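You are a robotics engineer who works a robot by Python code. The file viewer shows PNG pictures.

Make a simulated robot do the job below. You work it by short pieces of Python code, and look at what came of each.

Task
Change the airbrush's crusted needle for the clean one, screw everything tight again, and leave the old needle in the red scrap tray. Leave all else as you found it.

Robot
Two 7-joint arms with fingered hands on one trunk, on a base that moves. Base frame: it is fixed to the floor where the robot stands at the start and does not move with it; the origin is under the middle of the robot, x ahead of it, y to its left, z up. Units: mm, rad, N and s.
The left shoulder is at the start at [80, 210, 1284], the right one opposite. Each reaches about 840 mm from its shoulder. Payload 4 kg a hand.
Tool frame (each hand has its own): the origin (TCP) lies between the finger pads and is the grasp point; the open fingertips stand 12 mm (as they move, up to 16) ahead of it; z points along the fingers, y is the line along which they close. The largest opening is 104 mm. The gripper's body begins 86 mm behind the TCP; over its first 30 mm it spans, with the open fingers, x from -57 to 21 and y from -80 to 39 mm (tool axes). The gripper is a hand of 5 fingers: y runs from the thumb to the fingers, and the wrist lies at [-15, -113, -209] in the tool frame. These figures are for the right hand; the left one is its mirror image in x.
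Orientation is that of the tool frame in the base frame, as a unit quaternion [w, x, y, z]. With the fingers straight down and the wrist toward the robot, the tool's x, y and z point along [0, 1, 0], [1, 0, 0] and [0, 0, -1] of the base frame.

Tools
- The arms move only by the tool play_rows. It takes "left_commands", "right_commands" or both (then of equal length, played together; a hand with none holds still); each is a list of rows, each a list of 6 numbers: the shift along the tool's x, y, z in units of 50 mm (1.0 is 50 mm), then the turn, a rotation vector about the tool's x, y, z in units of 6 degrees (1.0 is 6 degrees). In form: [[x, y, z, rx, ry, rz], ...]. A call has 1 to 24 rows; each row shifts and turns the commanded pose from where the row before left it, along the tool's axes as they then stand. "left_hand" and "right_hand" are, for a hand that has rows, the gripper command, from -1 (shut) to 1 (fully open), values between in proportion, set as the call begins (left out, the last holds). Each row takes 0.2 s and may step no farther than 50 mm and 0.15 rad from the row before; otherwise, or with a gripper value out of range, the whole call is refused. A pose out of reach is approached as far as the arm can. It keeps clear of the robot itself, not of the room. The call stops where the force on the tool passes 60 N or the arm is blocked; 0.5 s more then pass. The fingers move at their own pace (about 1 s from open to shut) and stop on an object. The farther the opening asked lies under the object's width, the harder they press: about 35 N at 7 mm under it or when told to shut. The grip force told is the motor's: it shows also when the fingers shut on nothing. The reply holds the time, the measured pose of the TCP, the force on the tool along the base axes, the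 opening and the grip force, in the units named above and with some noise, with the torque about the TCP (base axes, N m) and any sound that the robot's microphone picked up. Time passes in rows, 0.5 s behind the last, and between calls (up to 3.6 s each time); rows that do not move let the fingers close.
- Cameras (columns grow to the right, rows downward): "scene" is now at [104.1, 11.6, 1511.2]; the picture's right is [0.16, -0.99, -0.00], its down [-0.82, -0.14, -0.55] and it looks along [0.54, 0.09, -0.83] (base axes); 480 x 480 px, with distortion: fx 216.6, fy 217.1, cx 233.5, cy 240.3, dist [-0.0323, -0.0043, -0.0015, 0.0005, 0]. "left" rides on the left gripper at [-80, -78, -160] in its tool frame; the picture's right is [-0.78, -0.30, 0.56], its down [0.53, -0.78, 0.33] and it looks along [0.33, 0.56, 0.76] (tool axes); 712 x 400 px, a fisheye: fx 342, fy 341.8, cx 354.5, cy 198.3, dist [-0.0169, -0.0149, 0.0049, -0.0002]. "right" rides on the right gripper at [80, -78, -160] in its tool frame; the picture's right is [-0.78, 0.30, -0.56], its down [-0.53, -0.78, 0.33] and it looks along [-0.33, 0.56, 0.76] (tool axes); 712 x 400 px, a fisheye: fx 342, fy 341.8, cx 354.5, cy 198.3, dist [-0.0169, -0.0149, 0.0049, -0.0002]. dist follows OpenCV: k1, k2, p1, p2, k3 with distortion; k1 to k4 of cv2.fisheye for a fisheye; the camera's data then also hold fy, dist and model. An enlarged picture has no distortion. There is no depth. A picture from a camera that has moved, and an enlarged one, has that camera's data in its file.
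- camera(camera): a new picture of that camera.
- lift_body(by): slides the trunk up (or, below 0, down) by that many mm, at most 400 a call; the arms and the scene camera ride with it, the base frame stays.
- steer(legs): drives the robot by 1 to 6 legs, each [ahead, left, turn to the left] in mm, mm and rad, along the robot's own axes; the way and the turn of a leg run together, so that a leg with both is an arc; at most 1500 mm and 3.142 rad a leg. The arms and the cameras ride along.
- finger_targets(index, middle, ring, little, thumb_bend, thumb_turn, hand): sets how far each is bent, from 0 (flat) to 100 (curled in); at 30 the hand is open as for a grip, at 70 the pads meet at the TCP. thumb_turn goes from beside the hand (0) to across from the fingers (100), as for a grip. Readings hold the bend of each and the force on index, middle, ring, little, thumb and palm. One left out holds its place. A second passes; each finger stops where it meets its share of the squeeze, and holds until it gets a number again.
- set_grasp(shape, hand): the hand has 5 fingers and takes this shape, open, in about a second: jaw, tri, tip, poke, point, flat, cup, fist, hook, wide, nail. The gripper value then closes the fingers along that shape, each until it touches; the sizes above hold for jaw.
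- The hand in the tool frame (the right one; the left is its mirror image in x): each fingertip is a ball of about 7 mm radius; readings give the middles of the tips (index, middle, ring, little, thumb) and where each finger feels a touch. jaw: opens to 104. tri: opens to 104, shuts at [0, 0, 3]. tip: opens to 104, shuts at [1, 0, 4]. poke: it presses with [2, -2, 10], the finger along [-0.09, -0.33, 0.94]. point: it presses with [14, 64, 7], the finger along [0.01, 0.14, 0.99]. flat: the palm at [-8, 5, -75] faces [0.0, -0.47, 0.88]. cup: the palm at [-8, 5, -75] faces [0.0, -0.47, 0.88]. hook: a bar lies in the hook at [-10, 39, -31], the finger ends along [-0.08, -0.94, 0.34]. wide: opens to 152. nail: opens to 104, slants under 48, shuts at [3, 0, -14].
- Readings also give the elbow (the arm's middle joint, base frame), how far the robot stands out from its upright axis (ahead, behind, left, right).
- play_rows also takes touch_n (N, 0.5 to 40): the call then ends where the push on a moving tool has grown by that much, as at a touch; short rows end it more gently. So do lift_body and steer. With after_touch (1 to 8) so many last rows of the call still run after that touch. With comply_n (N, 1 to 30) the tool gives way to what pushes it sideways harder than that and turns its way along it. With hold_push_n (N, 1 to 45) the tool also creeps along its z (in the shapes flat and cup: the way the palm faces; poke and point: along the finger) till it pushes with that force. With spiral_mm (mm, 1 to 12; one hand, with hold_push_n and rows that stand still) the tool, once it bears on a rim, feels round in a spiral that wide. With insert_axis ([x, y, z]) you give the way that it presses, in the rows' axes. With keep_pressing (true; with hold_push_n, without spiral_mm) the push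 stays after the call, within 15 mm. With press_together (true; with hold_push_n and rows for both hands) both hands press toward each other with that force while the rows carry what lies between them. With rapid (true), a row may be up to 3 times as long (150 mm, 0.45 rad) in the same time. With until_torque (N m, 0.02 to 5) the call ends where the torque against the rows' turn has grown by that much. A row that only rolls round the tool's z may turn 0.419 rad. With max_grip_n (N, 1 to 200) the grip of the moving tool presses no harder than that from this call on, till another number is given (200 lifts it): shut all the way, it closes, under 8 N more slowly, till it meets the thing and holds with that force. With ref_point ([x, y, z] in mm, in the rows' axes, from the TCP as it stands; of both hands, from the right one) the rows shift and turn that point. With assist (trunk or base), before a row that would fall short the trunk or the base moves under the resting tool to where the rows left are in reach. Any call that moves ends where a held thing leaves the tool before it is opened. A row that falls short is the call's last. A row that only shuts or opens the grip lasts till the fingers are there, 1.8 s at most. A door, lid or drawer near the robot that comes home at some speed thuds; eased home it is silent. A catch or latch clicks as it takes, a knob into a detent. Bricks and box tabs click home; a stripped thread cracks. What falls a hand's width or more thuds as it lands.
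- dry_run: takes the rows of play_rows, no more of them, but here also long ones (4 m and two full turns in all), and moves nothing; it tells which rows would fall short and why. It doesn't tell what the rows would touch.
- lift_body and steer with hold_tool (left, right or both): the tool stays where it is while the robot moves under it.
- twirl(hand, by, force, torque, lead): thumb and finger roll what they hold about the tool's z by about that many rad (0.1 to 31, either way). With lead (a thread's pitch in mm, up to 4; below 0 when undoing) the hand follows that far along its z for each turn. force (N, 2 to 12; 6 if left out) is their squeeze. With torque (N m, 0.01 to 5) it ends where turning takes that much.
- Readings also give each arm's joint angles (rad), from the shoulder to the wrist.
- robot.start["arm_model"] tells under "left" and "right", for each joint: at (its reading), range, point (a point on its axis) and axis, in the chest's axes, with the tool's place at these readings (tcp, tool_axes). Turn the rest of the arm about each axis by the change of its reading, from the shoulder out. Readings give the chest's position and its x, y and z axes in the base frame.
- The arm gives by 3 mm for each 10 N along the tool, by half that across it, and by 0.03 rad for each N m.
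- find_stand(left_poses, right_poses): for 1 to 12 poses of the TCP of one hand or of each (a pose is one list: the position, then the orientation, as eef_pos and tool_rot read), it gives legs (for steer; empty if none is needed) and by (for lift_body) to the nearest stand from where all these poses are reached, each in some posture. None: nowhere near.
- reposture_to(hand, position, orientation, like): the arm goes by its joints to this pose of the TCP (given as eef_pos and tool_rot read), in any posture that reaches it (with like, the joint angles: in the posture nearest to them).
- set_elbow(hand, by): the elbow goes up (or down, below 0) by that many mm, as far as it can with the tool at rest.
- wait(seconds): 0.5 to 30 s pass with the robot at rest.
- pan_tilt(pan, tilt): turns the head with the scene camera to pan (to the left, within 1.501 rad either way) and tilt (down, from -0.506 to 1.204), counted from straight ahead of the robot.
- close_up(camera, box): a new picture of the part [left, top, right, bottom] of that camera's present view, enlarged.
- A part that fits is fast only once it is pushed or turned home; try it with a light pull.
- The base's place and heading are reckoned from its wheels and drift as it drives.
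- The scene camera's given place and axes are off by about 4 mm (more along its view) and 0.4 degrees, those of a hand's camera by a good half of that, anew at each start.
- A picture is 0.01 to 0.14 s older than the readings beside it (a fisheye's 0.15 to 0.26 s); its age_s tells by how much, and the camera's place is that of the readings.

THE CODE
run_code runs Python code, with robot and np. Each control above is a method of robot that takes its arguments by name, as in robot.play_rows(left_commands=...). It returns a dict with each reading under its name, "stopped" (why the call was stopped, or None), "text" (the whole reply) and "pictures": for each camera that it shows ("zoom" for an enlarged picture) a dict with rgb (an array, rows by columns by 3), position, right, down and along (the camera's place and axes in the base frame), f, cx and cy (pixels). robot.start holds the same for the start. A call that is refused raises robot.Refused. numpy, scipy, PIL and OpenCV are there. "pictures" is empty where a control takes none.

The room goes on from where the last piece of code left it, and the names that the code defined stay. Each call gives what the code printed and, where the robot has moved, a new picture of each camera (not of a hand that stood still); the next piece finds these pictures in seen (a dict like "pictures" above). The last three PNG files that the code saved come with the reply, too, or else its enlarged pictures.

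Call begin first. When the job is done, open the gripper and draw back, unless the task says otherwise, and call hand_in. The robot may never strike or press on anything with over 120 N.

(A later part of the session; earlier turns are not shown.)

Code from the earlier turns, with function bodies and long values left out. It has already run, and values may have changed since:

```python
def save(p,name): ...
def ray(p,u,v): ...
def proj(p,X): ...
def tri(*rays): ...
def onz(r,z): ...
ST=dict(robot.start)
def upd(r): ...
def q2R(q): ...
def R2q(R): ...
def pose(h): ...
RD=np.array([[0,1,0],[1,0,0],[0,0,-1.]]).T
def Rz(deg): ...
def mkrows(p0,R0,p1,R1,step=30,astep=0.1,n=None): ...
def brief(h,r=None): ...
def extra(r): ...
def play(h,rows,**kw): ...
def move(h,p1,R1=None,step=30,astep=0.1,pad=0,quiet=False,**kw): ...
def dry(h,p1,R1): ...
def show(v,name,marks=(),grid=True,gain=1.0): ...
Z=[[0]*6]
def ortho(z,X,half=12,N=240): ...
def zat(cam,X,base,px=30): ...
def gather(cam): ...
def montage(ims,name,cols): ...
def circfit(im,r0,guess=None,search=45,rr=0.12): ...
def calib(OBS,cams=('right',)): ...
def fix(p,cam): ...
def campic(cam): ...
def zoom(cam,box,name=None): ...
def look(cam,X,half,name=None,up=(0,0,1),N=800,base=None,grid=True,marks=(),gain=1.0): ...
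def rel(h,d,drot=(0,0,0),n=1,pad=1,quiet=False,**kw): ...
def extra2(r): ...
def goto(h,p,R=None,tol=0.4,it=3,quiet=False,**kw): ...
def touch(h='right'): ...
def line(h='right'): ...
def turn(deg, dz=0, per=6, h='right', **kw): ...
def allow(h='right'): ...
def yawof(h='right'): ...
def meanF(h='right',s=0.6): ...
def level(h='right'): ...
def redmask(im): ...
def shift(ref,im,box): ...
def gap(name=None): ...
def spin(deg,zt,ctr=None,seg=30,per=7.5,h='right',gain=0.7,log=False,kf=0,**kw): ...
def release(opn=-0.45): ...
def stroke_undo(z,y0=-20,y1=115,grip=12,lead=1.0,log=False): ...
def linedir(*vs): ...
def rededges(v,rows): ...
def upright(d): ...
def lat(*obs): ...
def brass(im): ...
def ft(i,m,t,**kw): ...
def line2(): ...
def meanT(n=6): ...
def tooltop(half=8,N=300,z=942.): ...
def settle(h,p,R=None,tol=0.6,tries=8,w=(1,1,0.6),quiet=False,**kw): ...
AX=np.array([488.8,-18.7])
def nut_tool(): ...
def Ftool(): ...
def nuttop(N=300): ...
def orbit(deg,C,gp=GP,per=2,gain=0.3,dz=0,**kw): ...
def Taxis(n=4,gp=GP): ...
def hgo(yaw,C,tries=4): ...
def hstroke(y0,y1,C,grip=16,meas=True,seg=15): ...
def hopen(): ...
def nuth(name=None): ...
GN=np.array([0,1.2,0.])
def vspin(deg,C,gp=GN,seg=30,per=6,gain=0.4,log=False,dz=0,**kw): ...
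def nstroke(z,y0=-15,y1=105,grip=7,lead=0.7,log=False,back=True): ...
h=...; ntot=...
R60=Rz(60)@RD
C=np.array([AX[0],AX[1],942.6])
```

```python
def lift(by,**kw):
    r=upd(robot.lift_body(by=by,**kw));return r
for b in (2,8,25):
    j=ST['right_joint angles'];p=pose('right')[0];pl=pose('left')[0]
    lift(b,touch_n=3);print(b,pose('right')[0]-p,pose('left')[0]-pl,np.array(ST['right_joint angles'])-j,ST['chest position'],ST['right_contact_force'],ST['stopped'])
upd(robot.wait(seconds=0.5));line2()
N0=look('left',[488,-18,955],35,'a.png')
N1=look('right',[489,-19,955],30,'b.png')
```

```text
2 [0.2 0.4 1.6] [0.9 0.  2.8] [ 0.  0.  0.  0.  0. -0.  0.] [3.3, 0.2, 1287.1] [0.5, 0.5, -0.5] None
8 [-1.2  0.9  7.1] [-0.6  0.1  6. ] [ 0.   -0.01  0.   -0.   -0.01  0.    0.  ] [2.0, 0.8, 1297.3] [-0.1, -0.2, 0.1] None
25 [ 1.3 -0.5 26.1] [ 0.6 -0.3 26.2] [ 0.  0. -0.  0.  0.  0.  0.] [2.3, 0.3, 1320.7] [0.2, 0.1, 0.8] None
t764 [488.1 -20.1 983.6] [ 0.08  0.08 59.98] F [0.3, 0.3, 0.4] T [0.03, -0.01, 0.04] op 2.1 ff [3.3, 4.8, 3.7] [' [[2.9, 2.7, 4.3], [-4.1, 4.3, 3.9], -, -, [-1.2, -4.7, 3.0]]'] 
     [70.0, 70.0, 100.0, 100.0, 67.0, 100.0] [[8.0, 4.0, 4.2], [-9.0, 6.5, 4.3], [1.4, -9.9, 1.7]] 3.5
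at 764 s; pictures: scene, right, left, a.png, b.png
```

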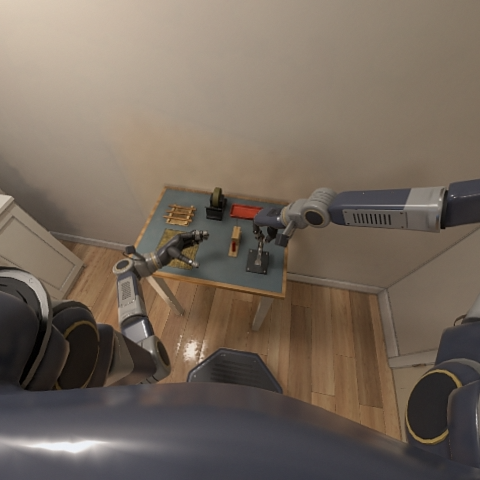

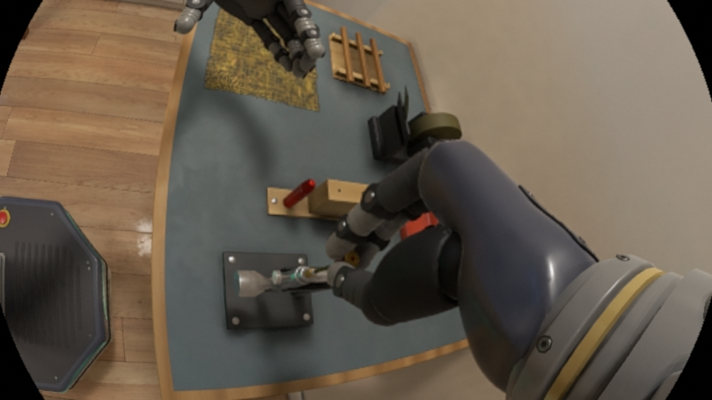

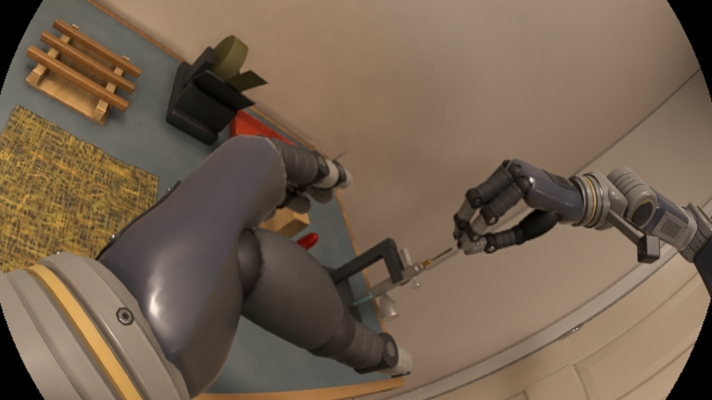

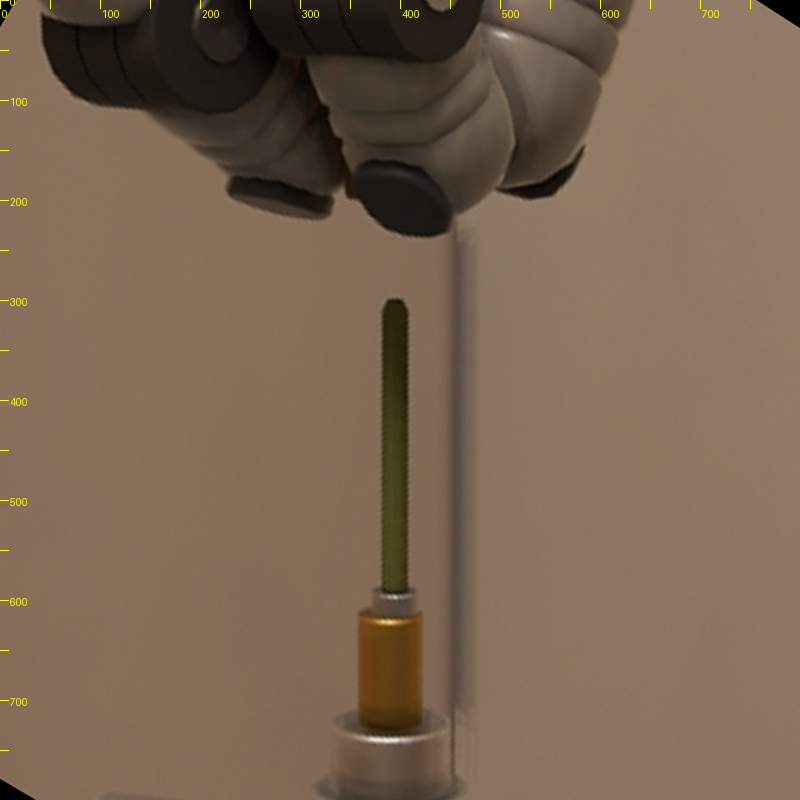

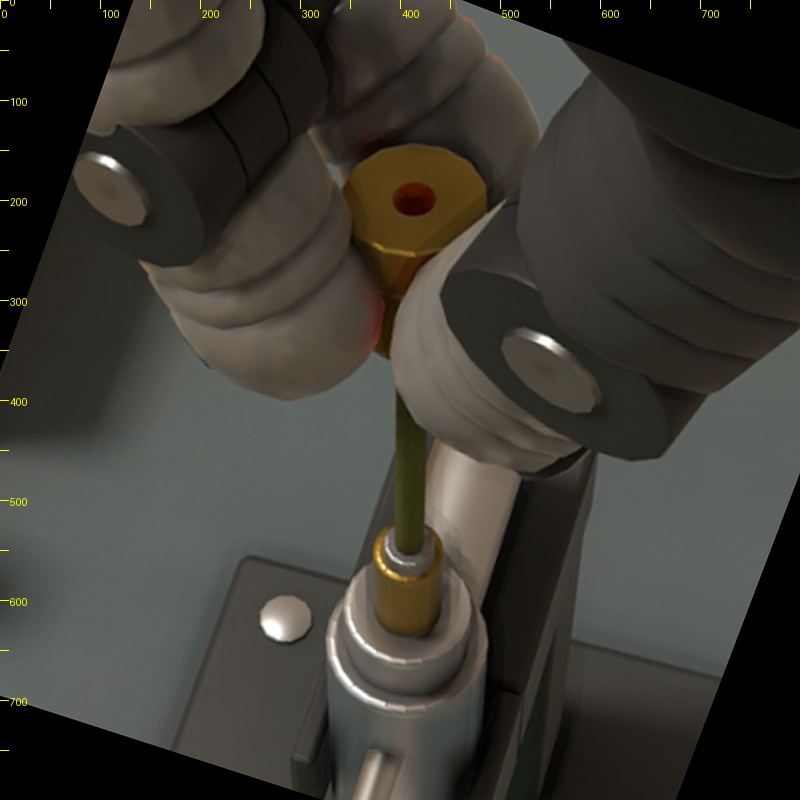

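```python
SEAT=N0
print('old needle collar',tri(ray(N0,394,594),ray(N1,408,543)),'nut hole',tri(ray(N0,400,75),ray(N1,413,199)),pose('right')[0])
rel('right',[0,0,35],n=4)
lift(-35)
move('right',[603,78,985],R60,step=15,pad=1)
settle('right',[603,78,951],R60,step=8,touch_n=3,tries=3)
upd(robot.wait(seconds=0.5));line2()
N0=look('left',[602.4,78,930],35,'a.png')
N1=look('right',[602.4,78,925],35,'b.png')
N2=look('scene',[602.4,78,925],60,'c.png')
```

```text
old needle collar (array([488.33, -19.88, 936.54]), [0.99, 0.99]) nut hole (array([488.29, -20.09, 983.  ]), [0.54, 0.54]) [488.1 -20.1 983.6]
right t 765.8 pos [ 487.2  -20.5 1017.8] rotv-from-down(deg) [ 0.08  0.08 59.98] F [0.0, 0.3, -0.6] T [0.02, -0.01, -0.02] open 2.1 grip 4.0 ff [3.3, 4.8, 0.0, 0.1, 3.6, 0.0] stopped None
  | right_touch: [[3.2, 2.4, 3.7], [-3.9, 3.7, 4.3], -, -, [-0.8, -3.5, 2.7]]
right t 770.2 pos [603.8  77.4 985.1] rotv-from-down(deg) [ 0.08  0.08 59.98] F [0.0, 0.0, -0.9] T [0.0, 0.0, 0.0] open 2.1 grip 4.5 ff [3.3, 4.8, 0.0, 0.0, 3.6, 0.1] stopped None
  | right_touch: [[3.8, 2.8, 3.0], [-3.9, 3.7, 4.0], -, -, [-1.1, -3.8, 3.0]]
  | right joints allow a turn about the tool's z of: [2.094, -0.698]
t774 [603.2  78.  951.4] [ 0.17  0.17 59.98] F [1.1, 1.2, -0.1] T [0.0, -0.04, 0.03] op 2.1 ff [3.3, 4.8, 3.6] [' [[3.4, 3.9, 3.8], [-3.5, 3.5, 4.0], -, -, [-0.9, -4.1, 2.8]]'] 
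t774 [603.   78.1 951.1] [ 0.17  0.17 59.98] F [-1.0, -0.5, -0.6] T [-0.02, -0.01, -0.02] op 2.1 ff [3.3, 4.8, 3.6] [' [[3.1, 2.8, 3.8], [-4.3, 3.8, 3.6], -, -, [-0.5, -3.8, 2.9]]'] 
     [70.0, 70.0, 100.0, 100.0, 67.0, 100.0] [[8.0, 4.0, 4.2], [-9.0, 6.5, 4.3], [1.4, -9.9, 1.7]] 4.1
at 774 s; pictures: scene, right, left, a.png, b.png, c.png
```

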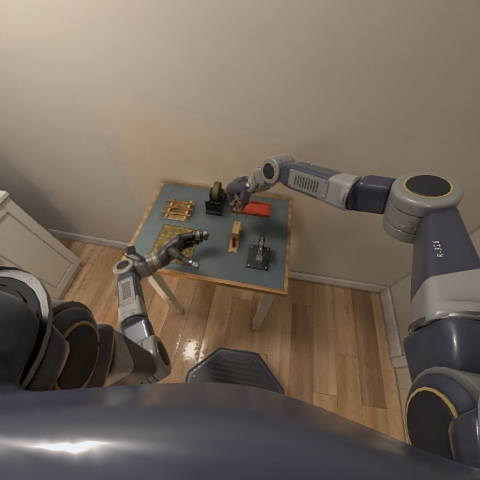

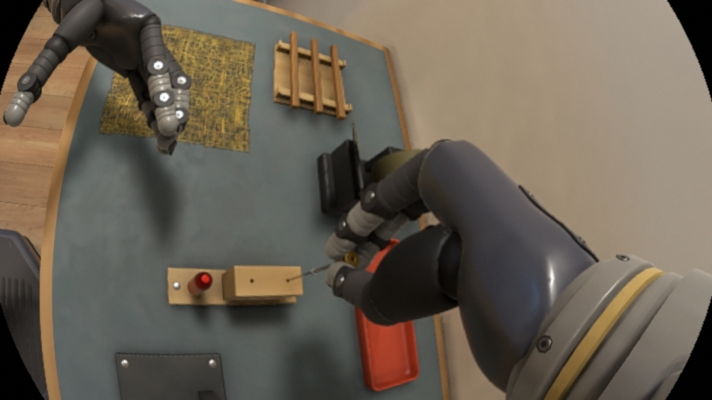

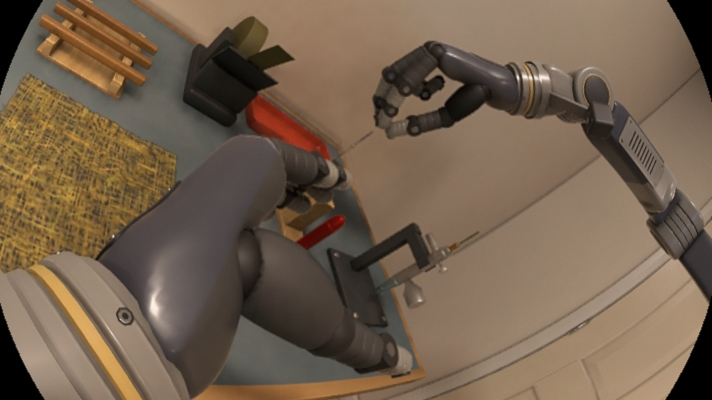

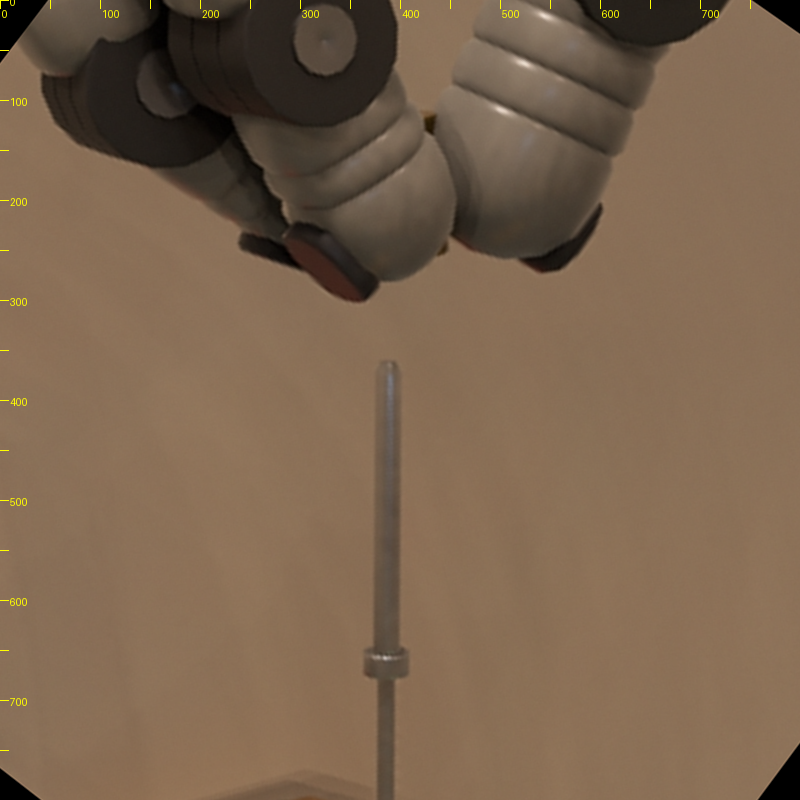

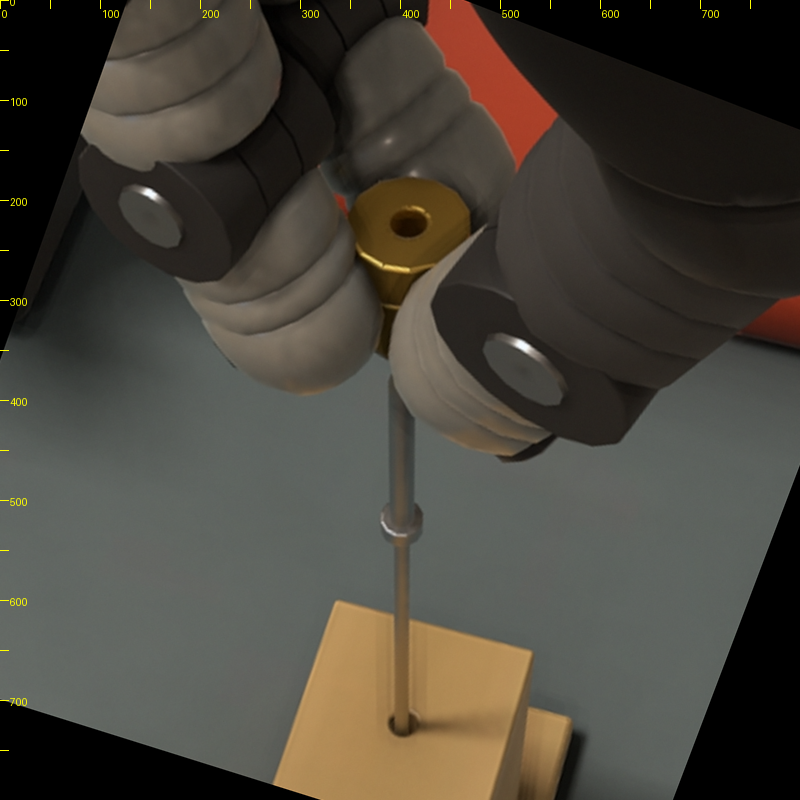

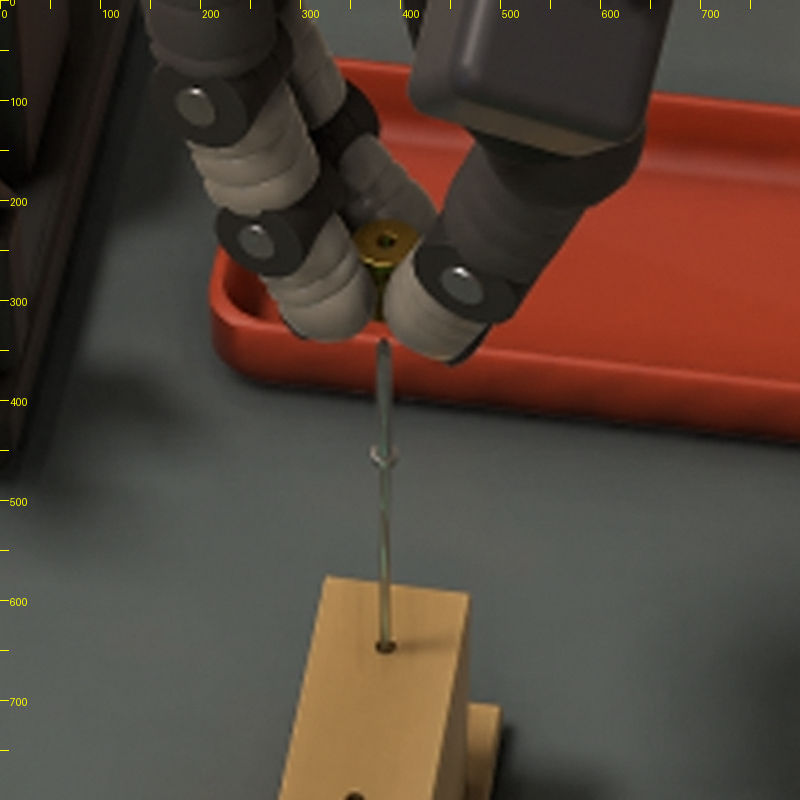

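```python
x=lat((N0,-4.5),(N1,-7),(N2,-2.5))
T=pose('right')[0]+[x[0],x[1],0]
settle('right',[T[0],T[1],944],None,step=3,touch_n=2,tol=0.45,w=(1,1,0.3),tries=8)
upd(robot.wait(seconds=0.5));line2()
N0=look('left',[602.4,78,930],25,'a.png')
N1=look('right',[602.4,78,930],25,'b.png')
```

```text
lat [0.03 0.51] res [ 0.02  0.12 -0.13]
t777 [603.   79.  943.6] [ 0.25  0.08 59.87] F [0.0, -0.6, -1.0] T [0.0, 0.03, 0.0] op 2.1 ff [3.3, 4.8, 3.6] [' [[3.0, 2.7, 3.6], [-4.6, 4.8, 3.8], -, -, [-1.1, -3.8, 2.5]]'] 
t778 [603.   79.1 943.7] [ 0.25  0.08 59.87] F [0.4, 0.0, 0.0] T [0.01, -0.02, 0.01] op 2.1 ff [3.3, 4.8, 3.6] [' [[3.2, 2.7, 3.8], [-4.3, 3.7, 4.4], -, -, [-1.1, -4.6, 2.8]]'] 
     [70.0, 70.0, 100.0, 100.0, 67.0, 100.0] [[8.0, 4.0, 4.2], [-9.0, 6.5, 4.3], [1.4, -9.9, 1.7]] 4.1
at 778 s; pictures: scene, right, a.png, b.png
```

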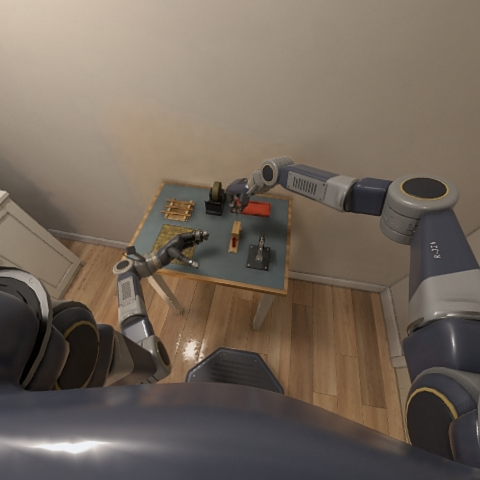

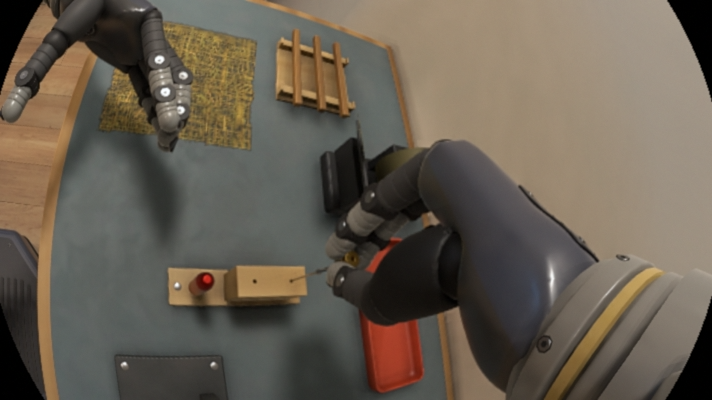

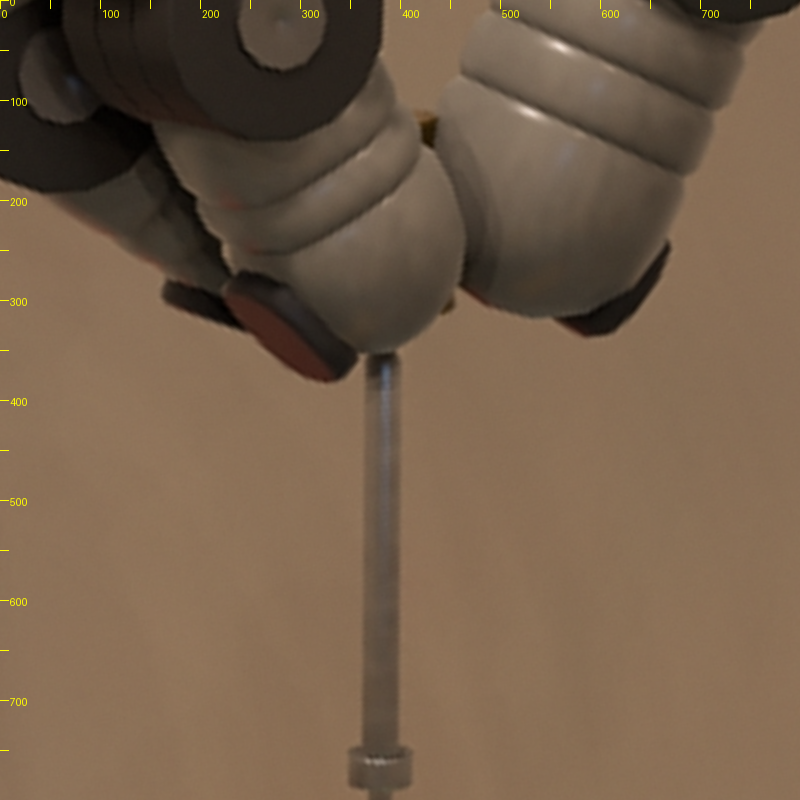

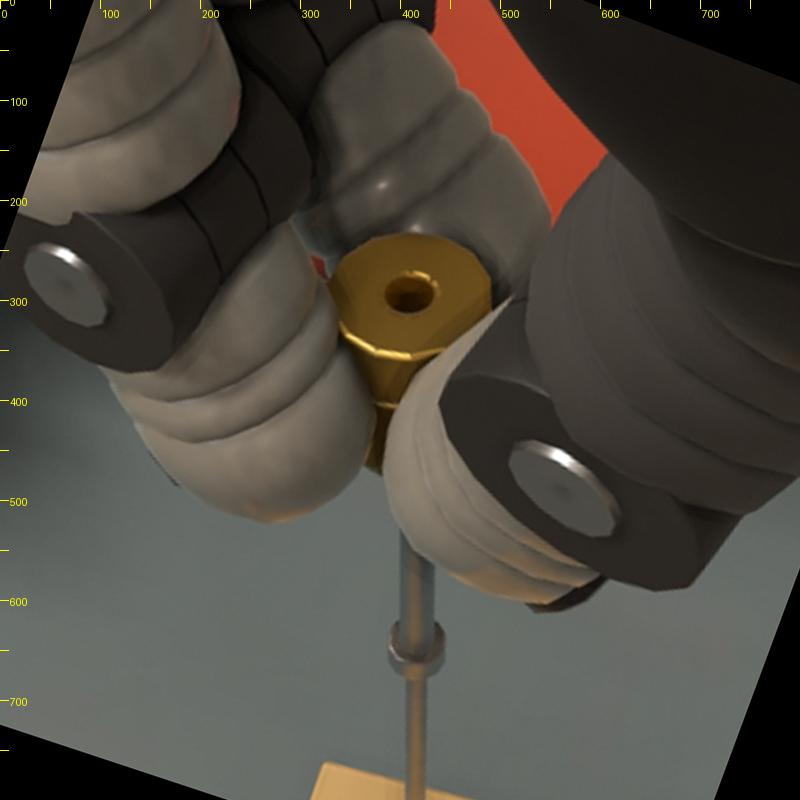

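```python
def descend(xy,z1,dz=2,touch=2,gain=0.5,fmax=1.2,show_=True):
    while pose('right')[0][2]>z1+0.4:
        p=pose('right')[0];e=gain*(np.array(xy)-p[:2])
        rel('right',[e[0],e[1],-min(dz,max(p[2]-z1,0.8))],n=2,pad=0,quiet=True,touch_n=touch);st=ST['stopped']
        f=meanF()
        if show_: print(pose('right')[0],f,'STOP' if st else '')
        if f[2]>fmax: return False
    return True
descend([603,78.5],928)
N0=look('left',[602.4,78,922],25,'a.png')
N1=look('right',[602.4,78,922],25,'b.png')
```

```text
[602.8  79.8 942.8] [ 0.18 -0.23  0.37] 
[603.3  77.  939.1] [-0.05  0.24 -0.14] 
[604.   79.4 937.5] [-0.12  0.17  0.08] 
[602.4  78.4 935. ] [-0.37 -0.18 -0.25] 
[602.2  77.9 933.9] [-0.3  -0.02  0.15] 
[604.5  79.6 932. ] [-0.17 -0.29  0.01] 
[603.3  77.5 930. ] [-0.42 -0.02 -0.18] 
[600.4  77.5 927.5] [ 0.05  0.06 -0.04]
at 789 s; pictures: scene, right, a.png, b.png
```

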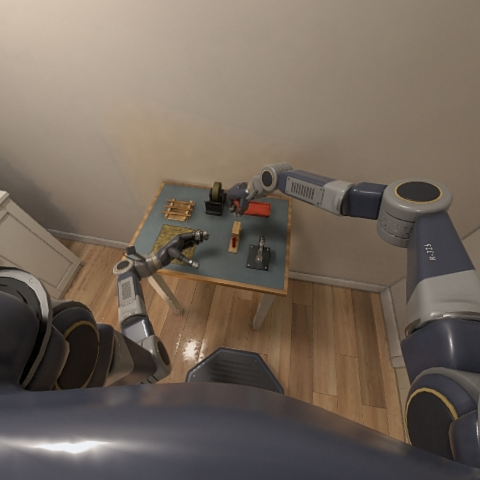

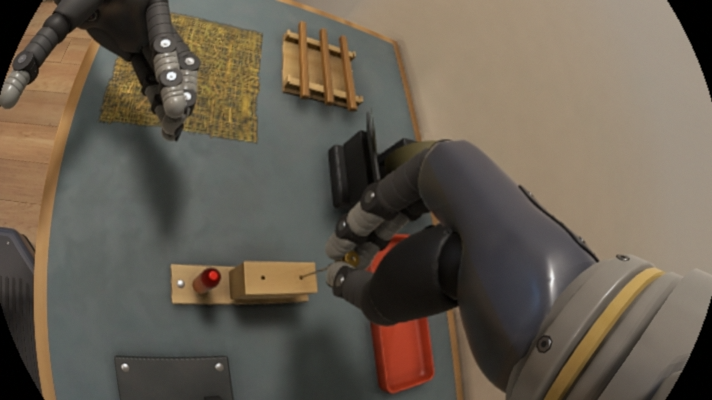

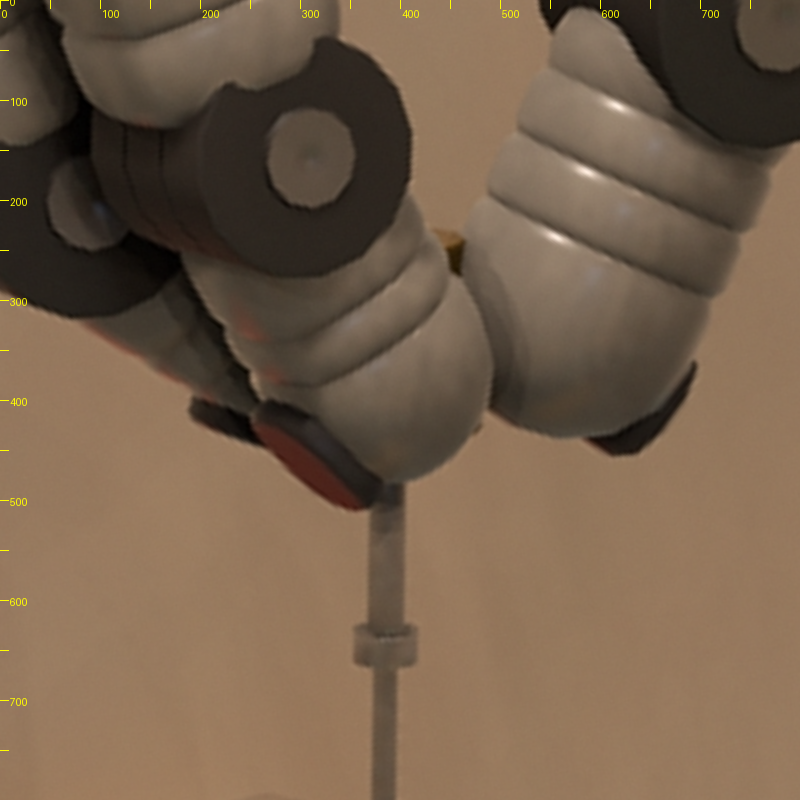

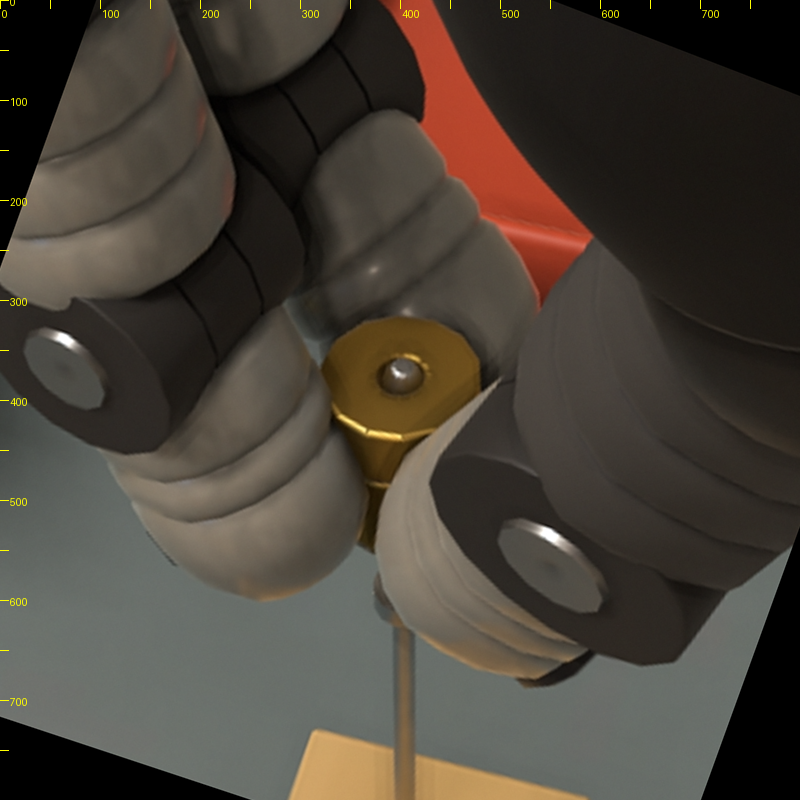

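```python
descend([602.9,78.4],909.5,dz=4,gain=0.25)
N1=look('right',[602.4,78,912],25,'b.png')
play('right',Z*4,right_hand=-0.55);line2()
rel('right',[0,0,50],n=8,touch_n=3)
upd(robot.wait(seconds=0.5))
N0=look('left',[602.4,78,910],30,'a.png')
N2=look('right',[602.4,78,905],30,'c.png')
```

```text
[601.8  79.4 924.1] [ 0.01 -0.04 -0.16] 
[602.4  79.2 919.8] [0.07 0.06 0.04] 
[602.8  78.6 916.3] [ 0.21 -0.56 -0.12] 
[602.8  77.6 911.4] [ 0.22  0.21 -0.22] 
[602.4  79.4 911.4] [0.05 0.07 0.15] 
[602.8  80.3 908.6] [-0.15  0.36 -0.08] 
t799 [602.7  80.3 908.6] [ 0.17  0.   59.87] F [-0.5, 0.3, 0.6] T [0.01, -0.02, 0.03] op 23.7 ff [0.0, 0.0, 0.1] [] 
     [61.0, 61.0, 95.0, 96.0, 60.0, 100.0] [[9.2, 17.1, 3.5], [-8.7, 18.1, 3.7], [-0.1, -20.2, 3.2]] 0.1
right t 801.1 pos [603.7  78.1 957.4] rotv-from-down(deg) [ 0.17  0.   59.87] F [-0.4, 1.4, 0.2] T [0.0, -0.02, 0.01] open 23.7 grip 0.1 ff [0.1, 0.1, 0.0, 0.0, 0.0, 0.0] stopped None
at 802 s; pictures: scene, right, b.png, a.png, c.png
```

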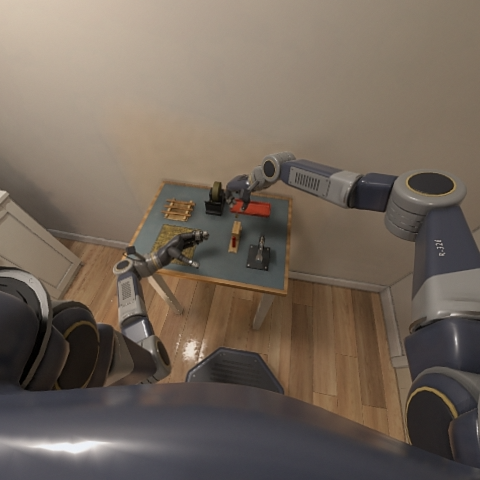

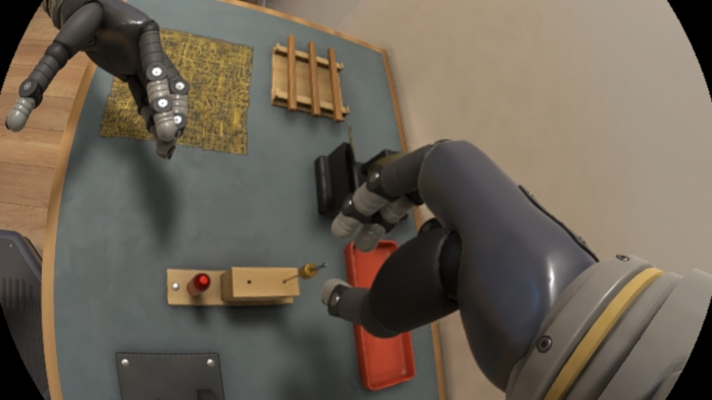

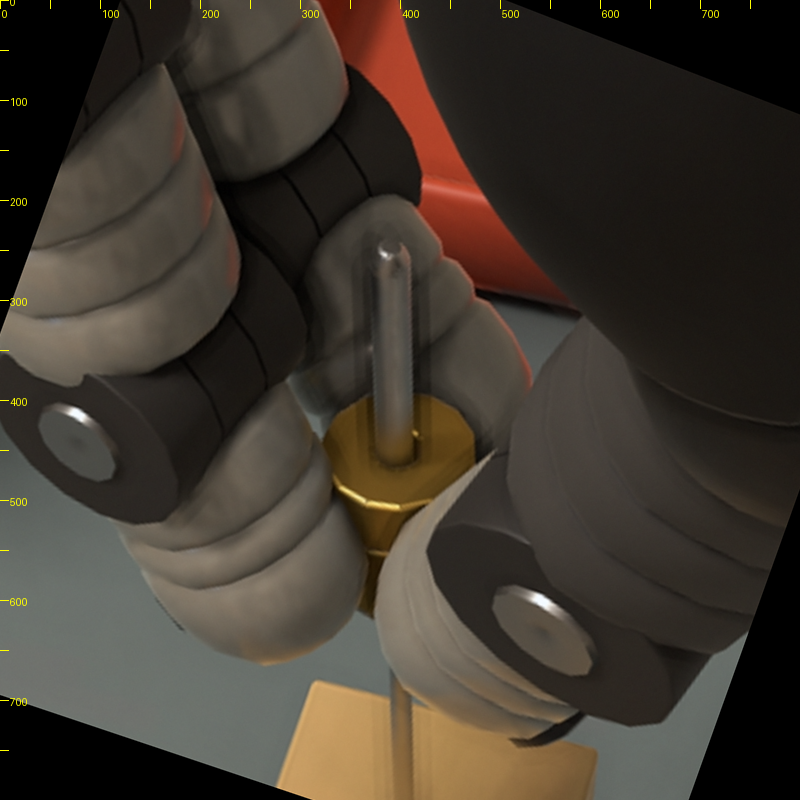

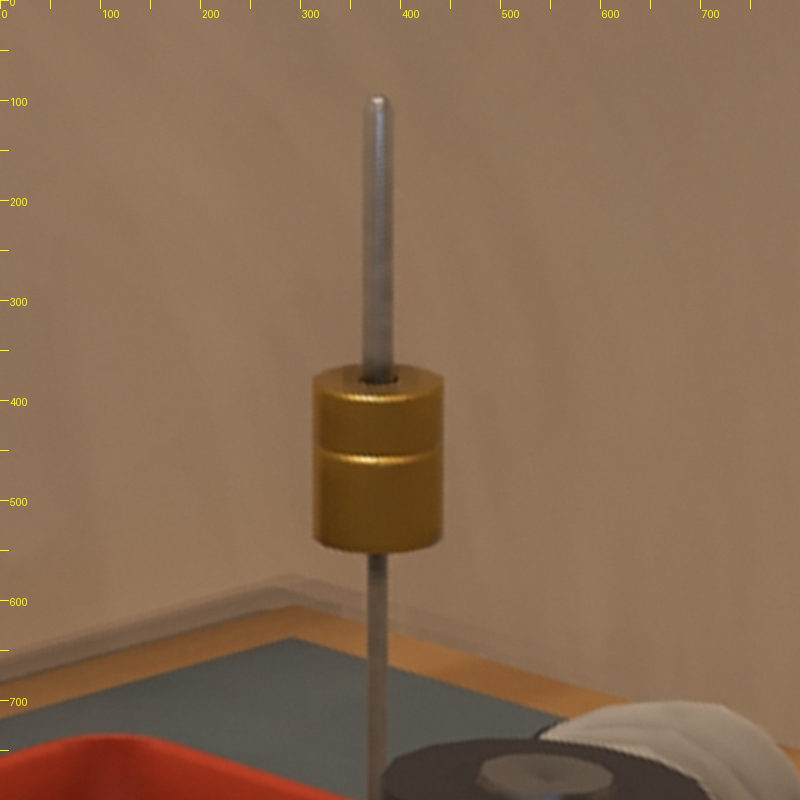

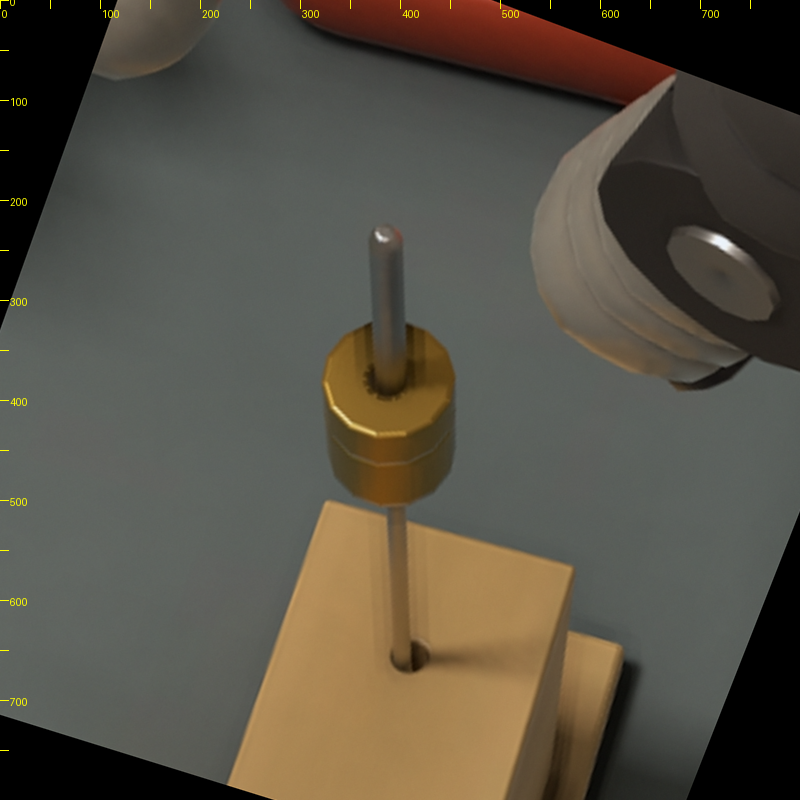

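```python
rel('right',[0,0,50],n=4)
move('right',[520,-19,1010],R60,pad=1)
r=upd(robot.set_grasp(shape='tip',hand='right'))
ims=[]
for g,mg in [(-0.97,6),(-0.99,6),(-1,4),(-1,7)]:
    play('right',Z*3,right_hand=-0.7)
    play('right',Z*8,right_hand=g,max_grip_n=mg);line2();upd(robot.wait(seconds=1));line2()
    ims.append(look('right',pose('right')[0],20,N=400)['rgb']);ims.append(look('left',pose('right')[0],25,N=400)['rgb'])
play('right',Z*3,right_hand=-0.7)
montage(ims[0::2]+ims[1::2],'a.png',4)
```

```text
right t 803.0 pos [ 603.1   79.3 1007.7] rotv-from-down(deg) [ 0.17  0.   59.87] F [-0.7, -0.9, -0.2] T [-0.01, -0.01, 0.0] open 23.7 grip 0.0 ff [0.0, 0.0, 0.1, 0.0, 0.1, 0.1] stopped None
right t 804.7 pos [ 521.3  -19.7 1010.9] rotv-from-down(deg) [ 0.17  0.   59.87] F [0.3, 0.6, 0.3] T [-0.01, -0.02, 0.0] open 23.7 grip 0.2 ff [0.0, 0.0, 0.0, 0.0, 0.0, 0.0] stopped None
  | right joints allow a turn about the tool's z of: [0.0, -2.094]
t810 [ 521.1  -19.6 1011.4] [ 0.17  0.   59.87] F [-0.6, 0.8, -0.2] T [-0.03, 0.01, 0.01] op 0.3 ff [0.0, 0.1, 0.0] [] 
     [70.0, 100.0, 100.0, 100.0, 70.0, 100.0] [[1.8, 4.4, 3.6], [-9.1, -1.7, -59.2], [-0.1, -5.6, 2.8]] 6.1
t811 [ 521.1  -19.6 1011.4] [ 0.17  0.   59.87] F [1.3, 0.4, 0.4] T [-0.01, 0.01, 0.0] op 0.3 ff [0.0, 0.1, 0.1] [] 
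     [70.0, 100.0, 100.0, 100.0, 70.0, 100.0] [[1.8, 4.4, 3.6], [-9.1, -1.7, -59.2], [-0.1, -5.6, 2.8]] 6.5
t816 [ 521.1  -19.6 1011.4] [ 0.17  0.   59.87] F [0.6, -0.4, 0.5] T [0.0, -0.02, 0.0] op 0.1 ff [0.0, 0.0, 0.0] [] 
     [70.0, 100.0, 100.0, 100.0, 70.0, 100.0] [[1.7, 3.1, 4.2], [-7.5, -1.4, -59.0], [-0.4, -7.1, 2.3]] 6.0
t817 [ 521.1  -19.6 1011.4] [ 0.17  0.   59.87] F [-0.4, -0.9, 0.2] T [-0.01, 0.06, 0.02] op 0.1 ff [0.1, 0.0, 0.0] [] 
     [70.0, 100.0, 100.0, 100.0, 70.0, 100.0] [[1.7, 3.1, 4.2], [-7.5, -1.4, -59.0], [-0.4, -7.1, 2.3]] 5.5
t820 [ 521.1  -19.6 1011.4] [ 0.17  0.   59.87] F [-0.3, -0.7, 0.1] T [-0.01, -0.02, 0.0] op 0.0 ff [0.0, 0.0, 0.1] [] 
     [70.0, 98.0, 100.0, 100.0, 70.0, 100.0] [[2.2, 3.6, 3.9], [-8.4, -3.5, -54.4], [-0.1, -7.1, 2.5]] 4.2
t821 [ 521.1  -19.6 1011.4] [ 0.17  0.   59.87] F [0.4, 0.0, -0.3] T [0.02, 0.02, 0.05] op 0.0 ff [0.0, 0.0, 0.1] [] 
     [70.0, 98.0, 100.0, 100.0, 70.0, 100.0] [[2.2, 3.6, 3.9], [-8.4, -3.5, -54.4], [-0.1, -7.1, 2.5]] 4.3
t826 [ 521.1  -19.6 1011.4] [ 0.17  0.   59.87] F [-0.8, 0.1, 0.2] T [-0.01, -0.02, 0.01] op 0.0 ff [0.1, 0.0, 0.0] [] 
     [70.0, 100.0, 100.0, 100.0, 70.0, 100.0] [[1.6, 2.4, 3.8], [-8.8, -1.4, -59.6], [-0.2, -7.4, 2.8]] 7.0
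t826 [ 521.1  -19.6 1011.4] [ 0.17  0.   59.87] F [-0.9, -1.1, -0.2] T [-0.04, -0.01, 0.0] op 0.0 ff [0.0, 0.0, 0.0] [] 
     [70.0, 100.0, 100.0, 100.0, 70.0, 100.0] [[1.6, 2.4, 3.8], [-8.8, -1.4, -59.6], [-0.2, -7.4, 2.8]] 7.0
at 828 s; pictures: scene, right, a.png
```

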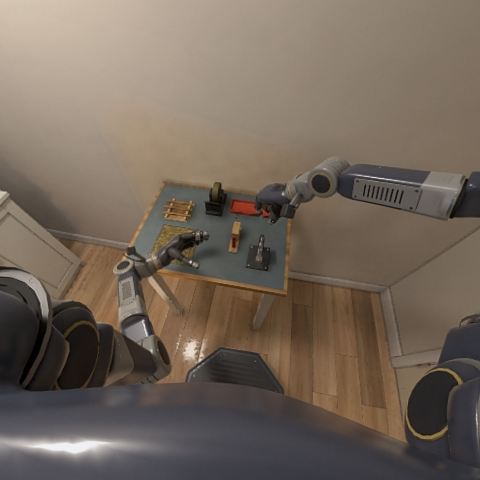

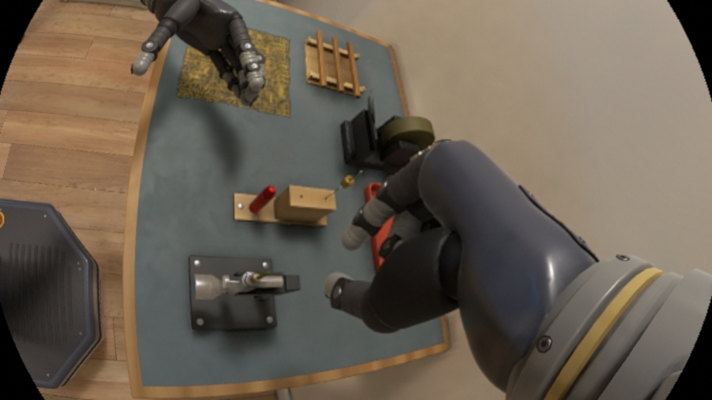

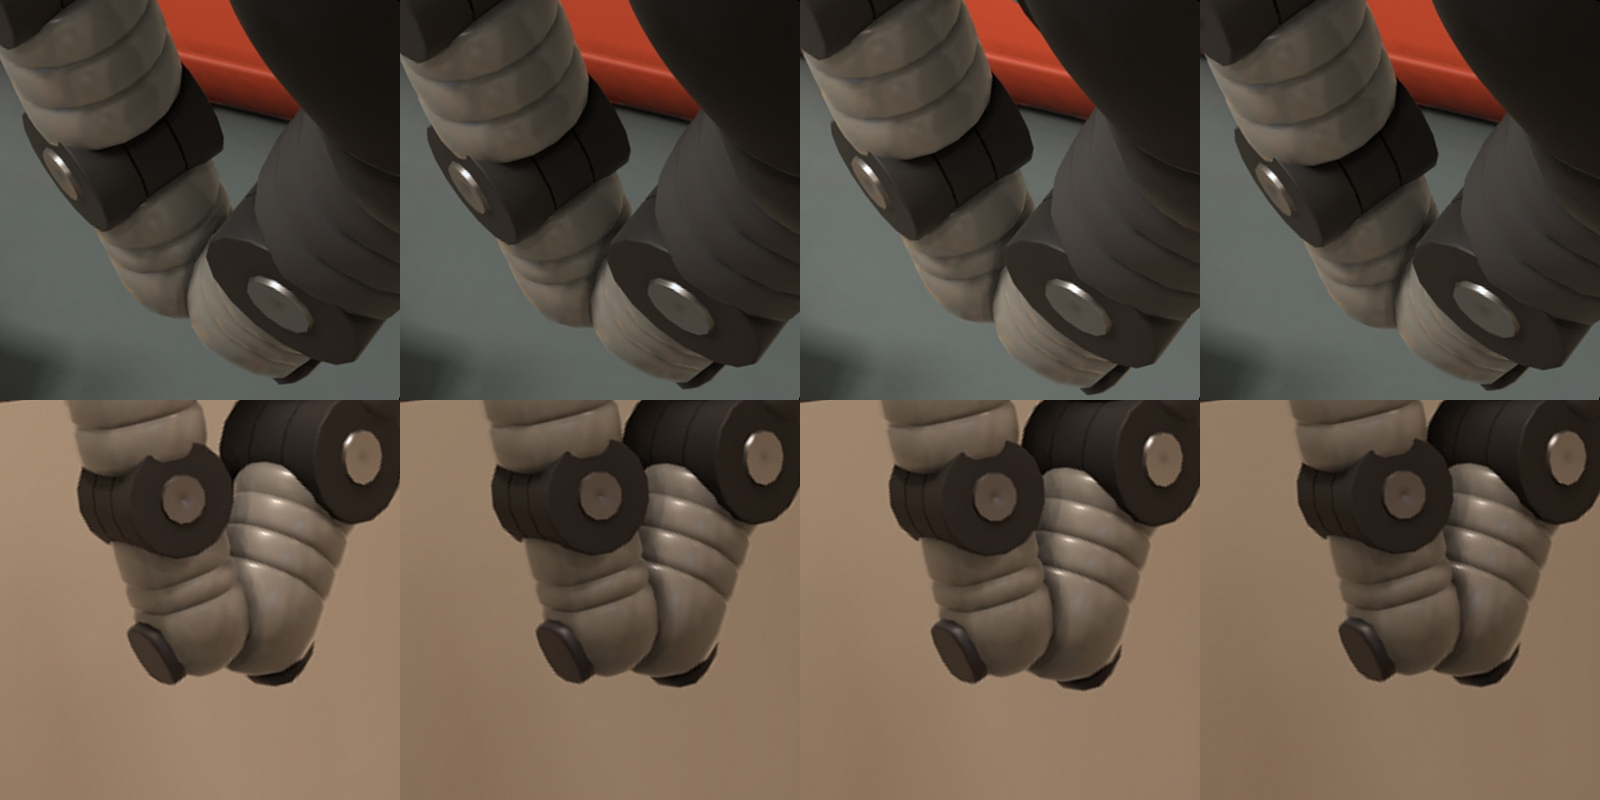

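```python
GT=np.array([0.7,-1.0,3.2]);AX=np.array([488.8,-19.2])
Tg=np.array([AX[0],AX[1],953.5])-R60@GT;print(Tg)
settle('right',Tg+[0,0,25],R60,tries=1)
settle('right',Tg,None,step=6,touch_n=3,tol=0.5)
play('right',Z*5,right_hand=-0.85,max_grip_n=5);upd(robot.wait(seconds=0.7));line2()
N0=look('left',[488.3,-19.9,950],25,'a.png')
N1=look('right',[488.3,-19.9,950],20,'b.png')
```

```text
[489.91 -18.68 956.7 ]
t830 [489.7 -20.3 981.6] [-0.17  0.   60.2 ] F [0.2, -0.1, 0.0] T [0.01, 0.05, -0.01] op 18.0 ff [0.1, 0.0, 0.0] [] 
t836 [489.6 -18.6 956.3] [-0.17  0.   60.2 ] F [-0.5, -1.0, 0.6] T [0.0, -0.01, -0.01] op 18.0 ff [0.0, 0.1, 0.0] [] 
t838 [489.6 -18.6 956.3] [-0.17  0.   60.2 ] F [0.7, 0.3, -0.4] T [0.01, -0.01, 0.01] op 7.3 ff [0.1, 0.0, 0.0] [] 
     [66.0, 93.0, 95.0, 96.0, 66.0, 100.0] [[1.2, 11.0, 4.1], [-8.0, -4.8, -47.0], [-0.2, -11.8, 2.8]] 0.0
at 838 s; pictures: scene, right, a.png, b.png
```

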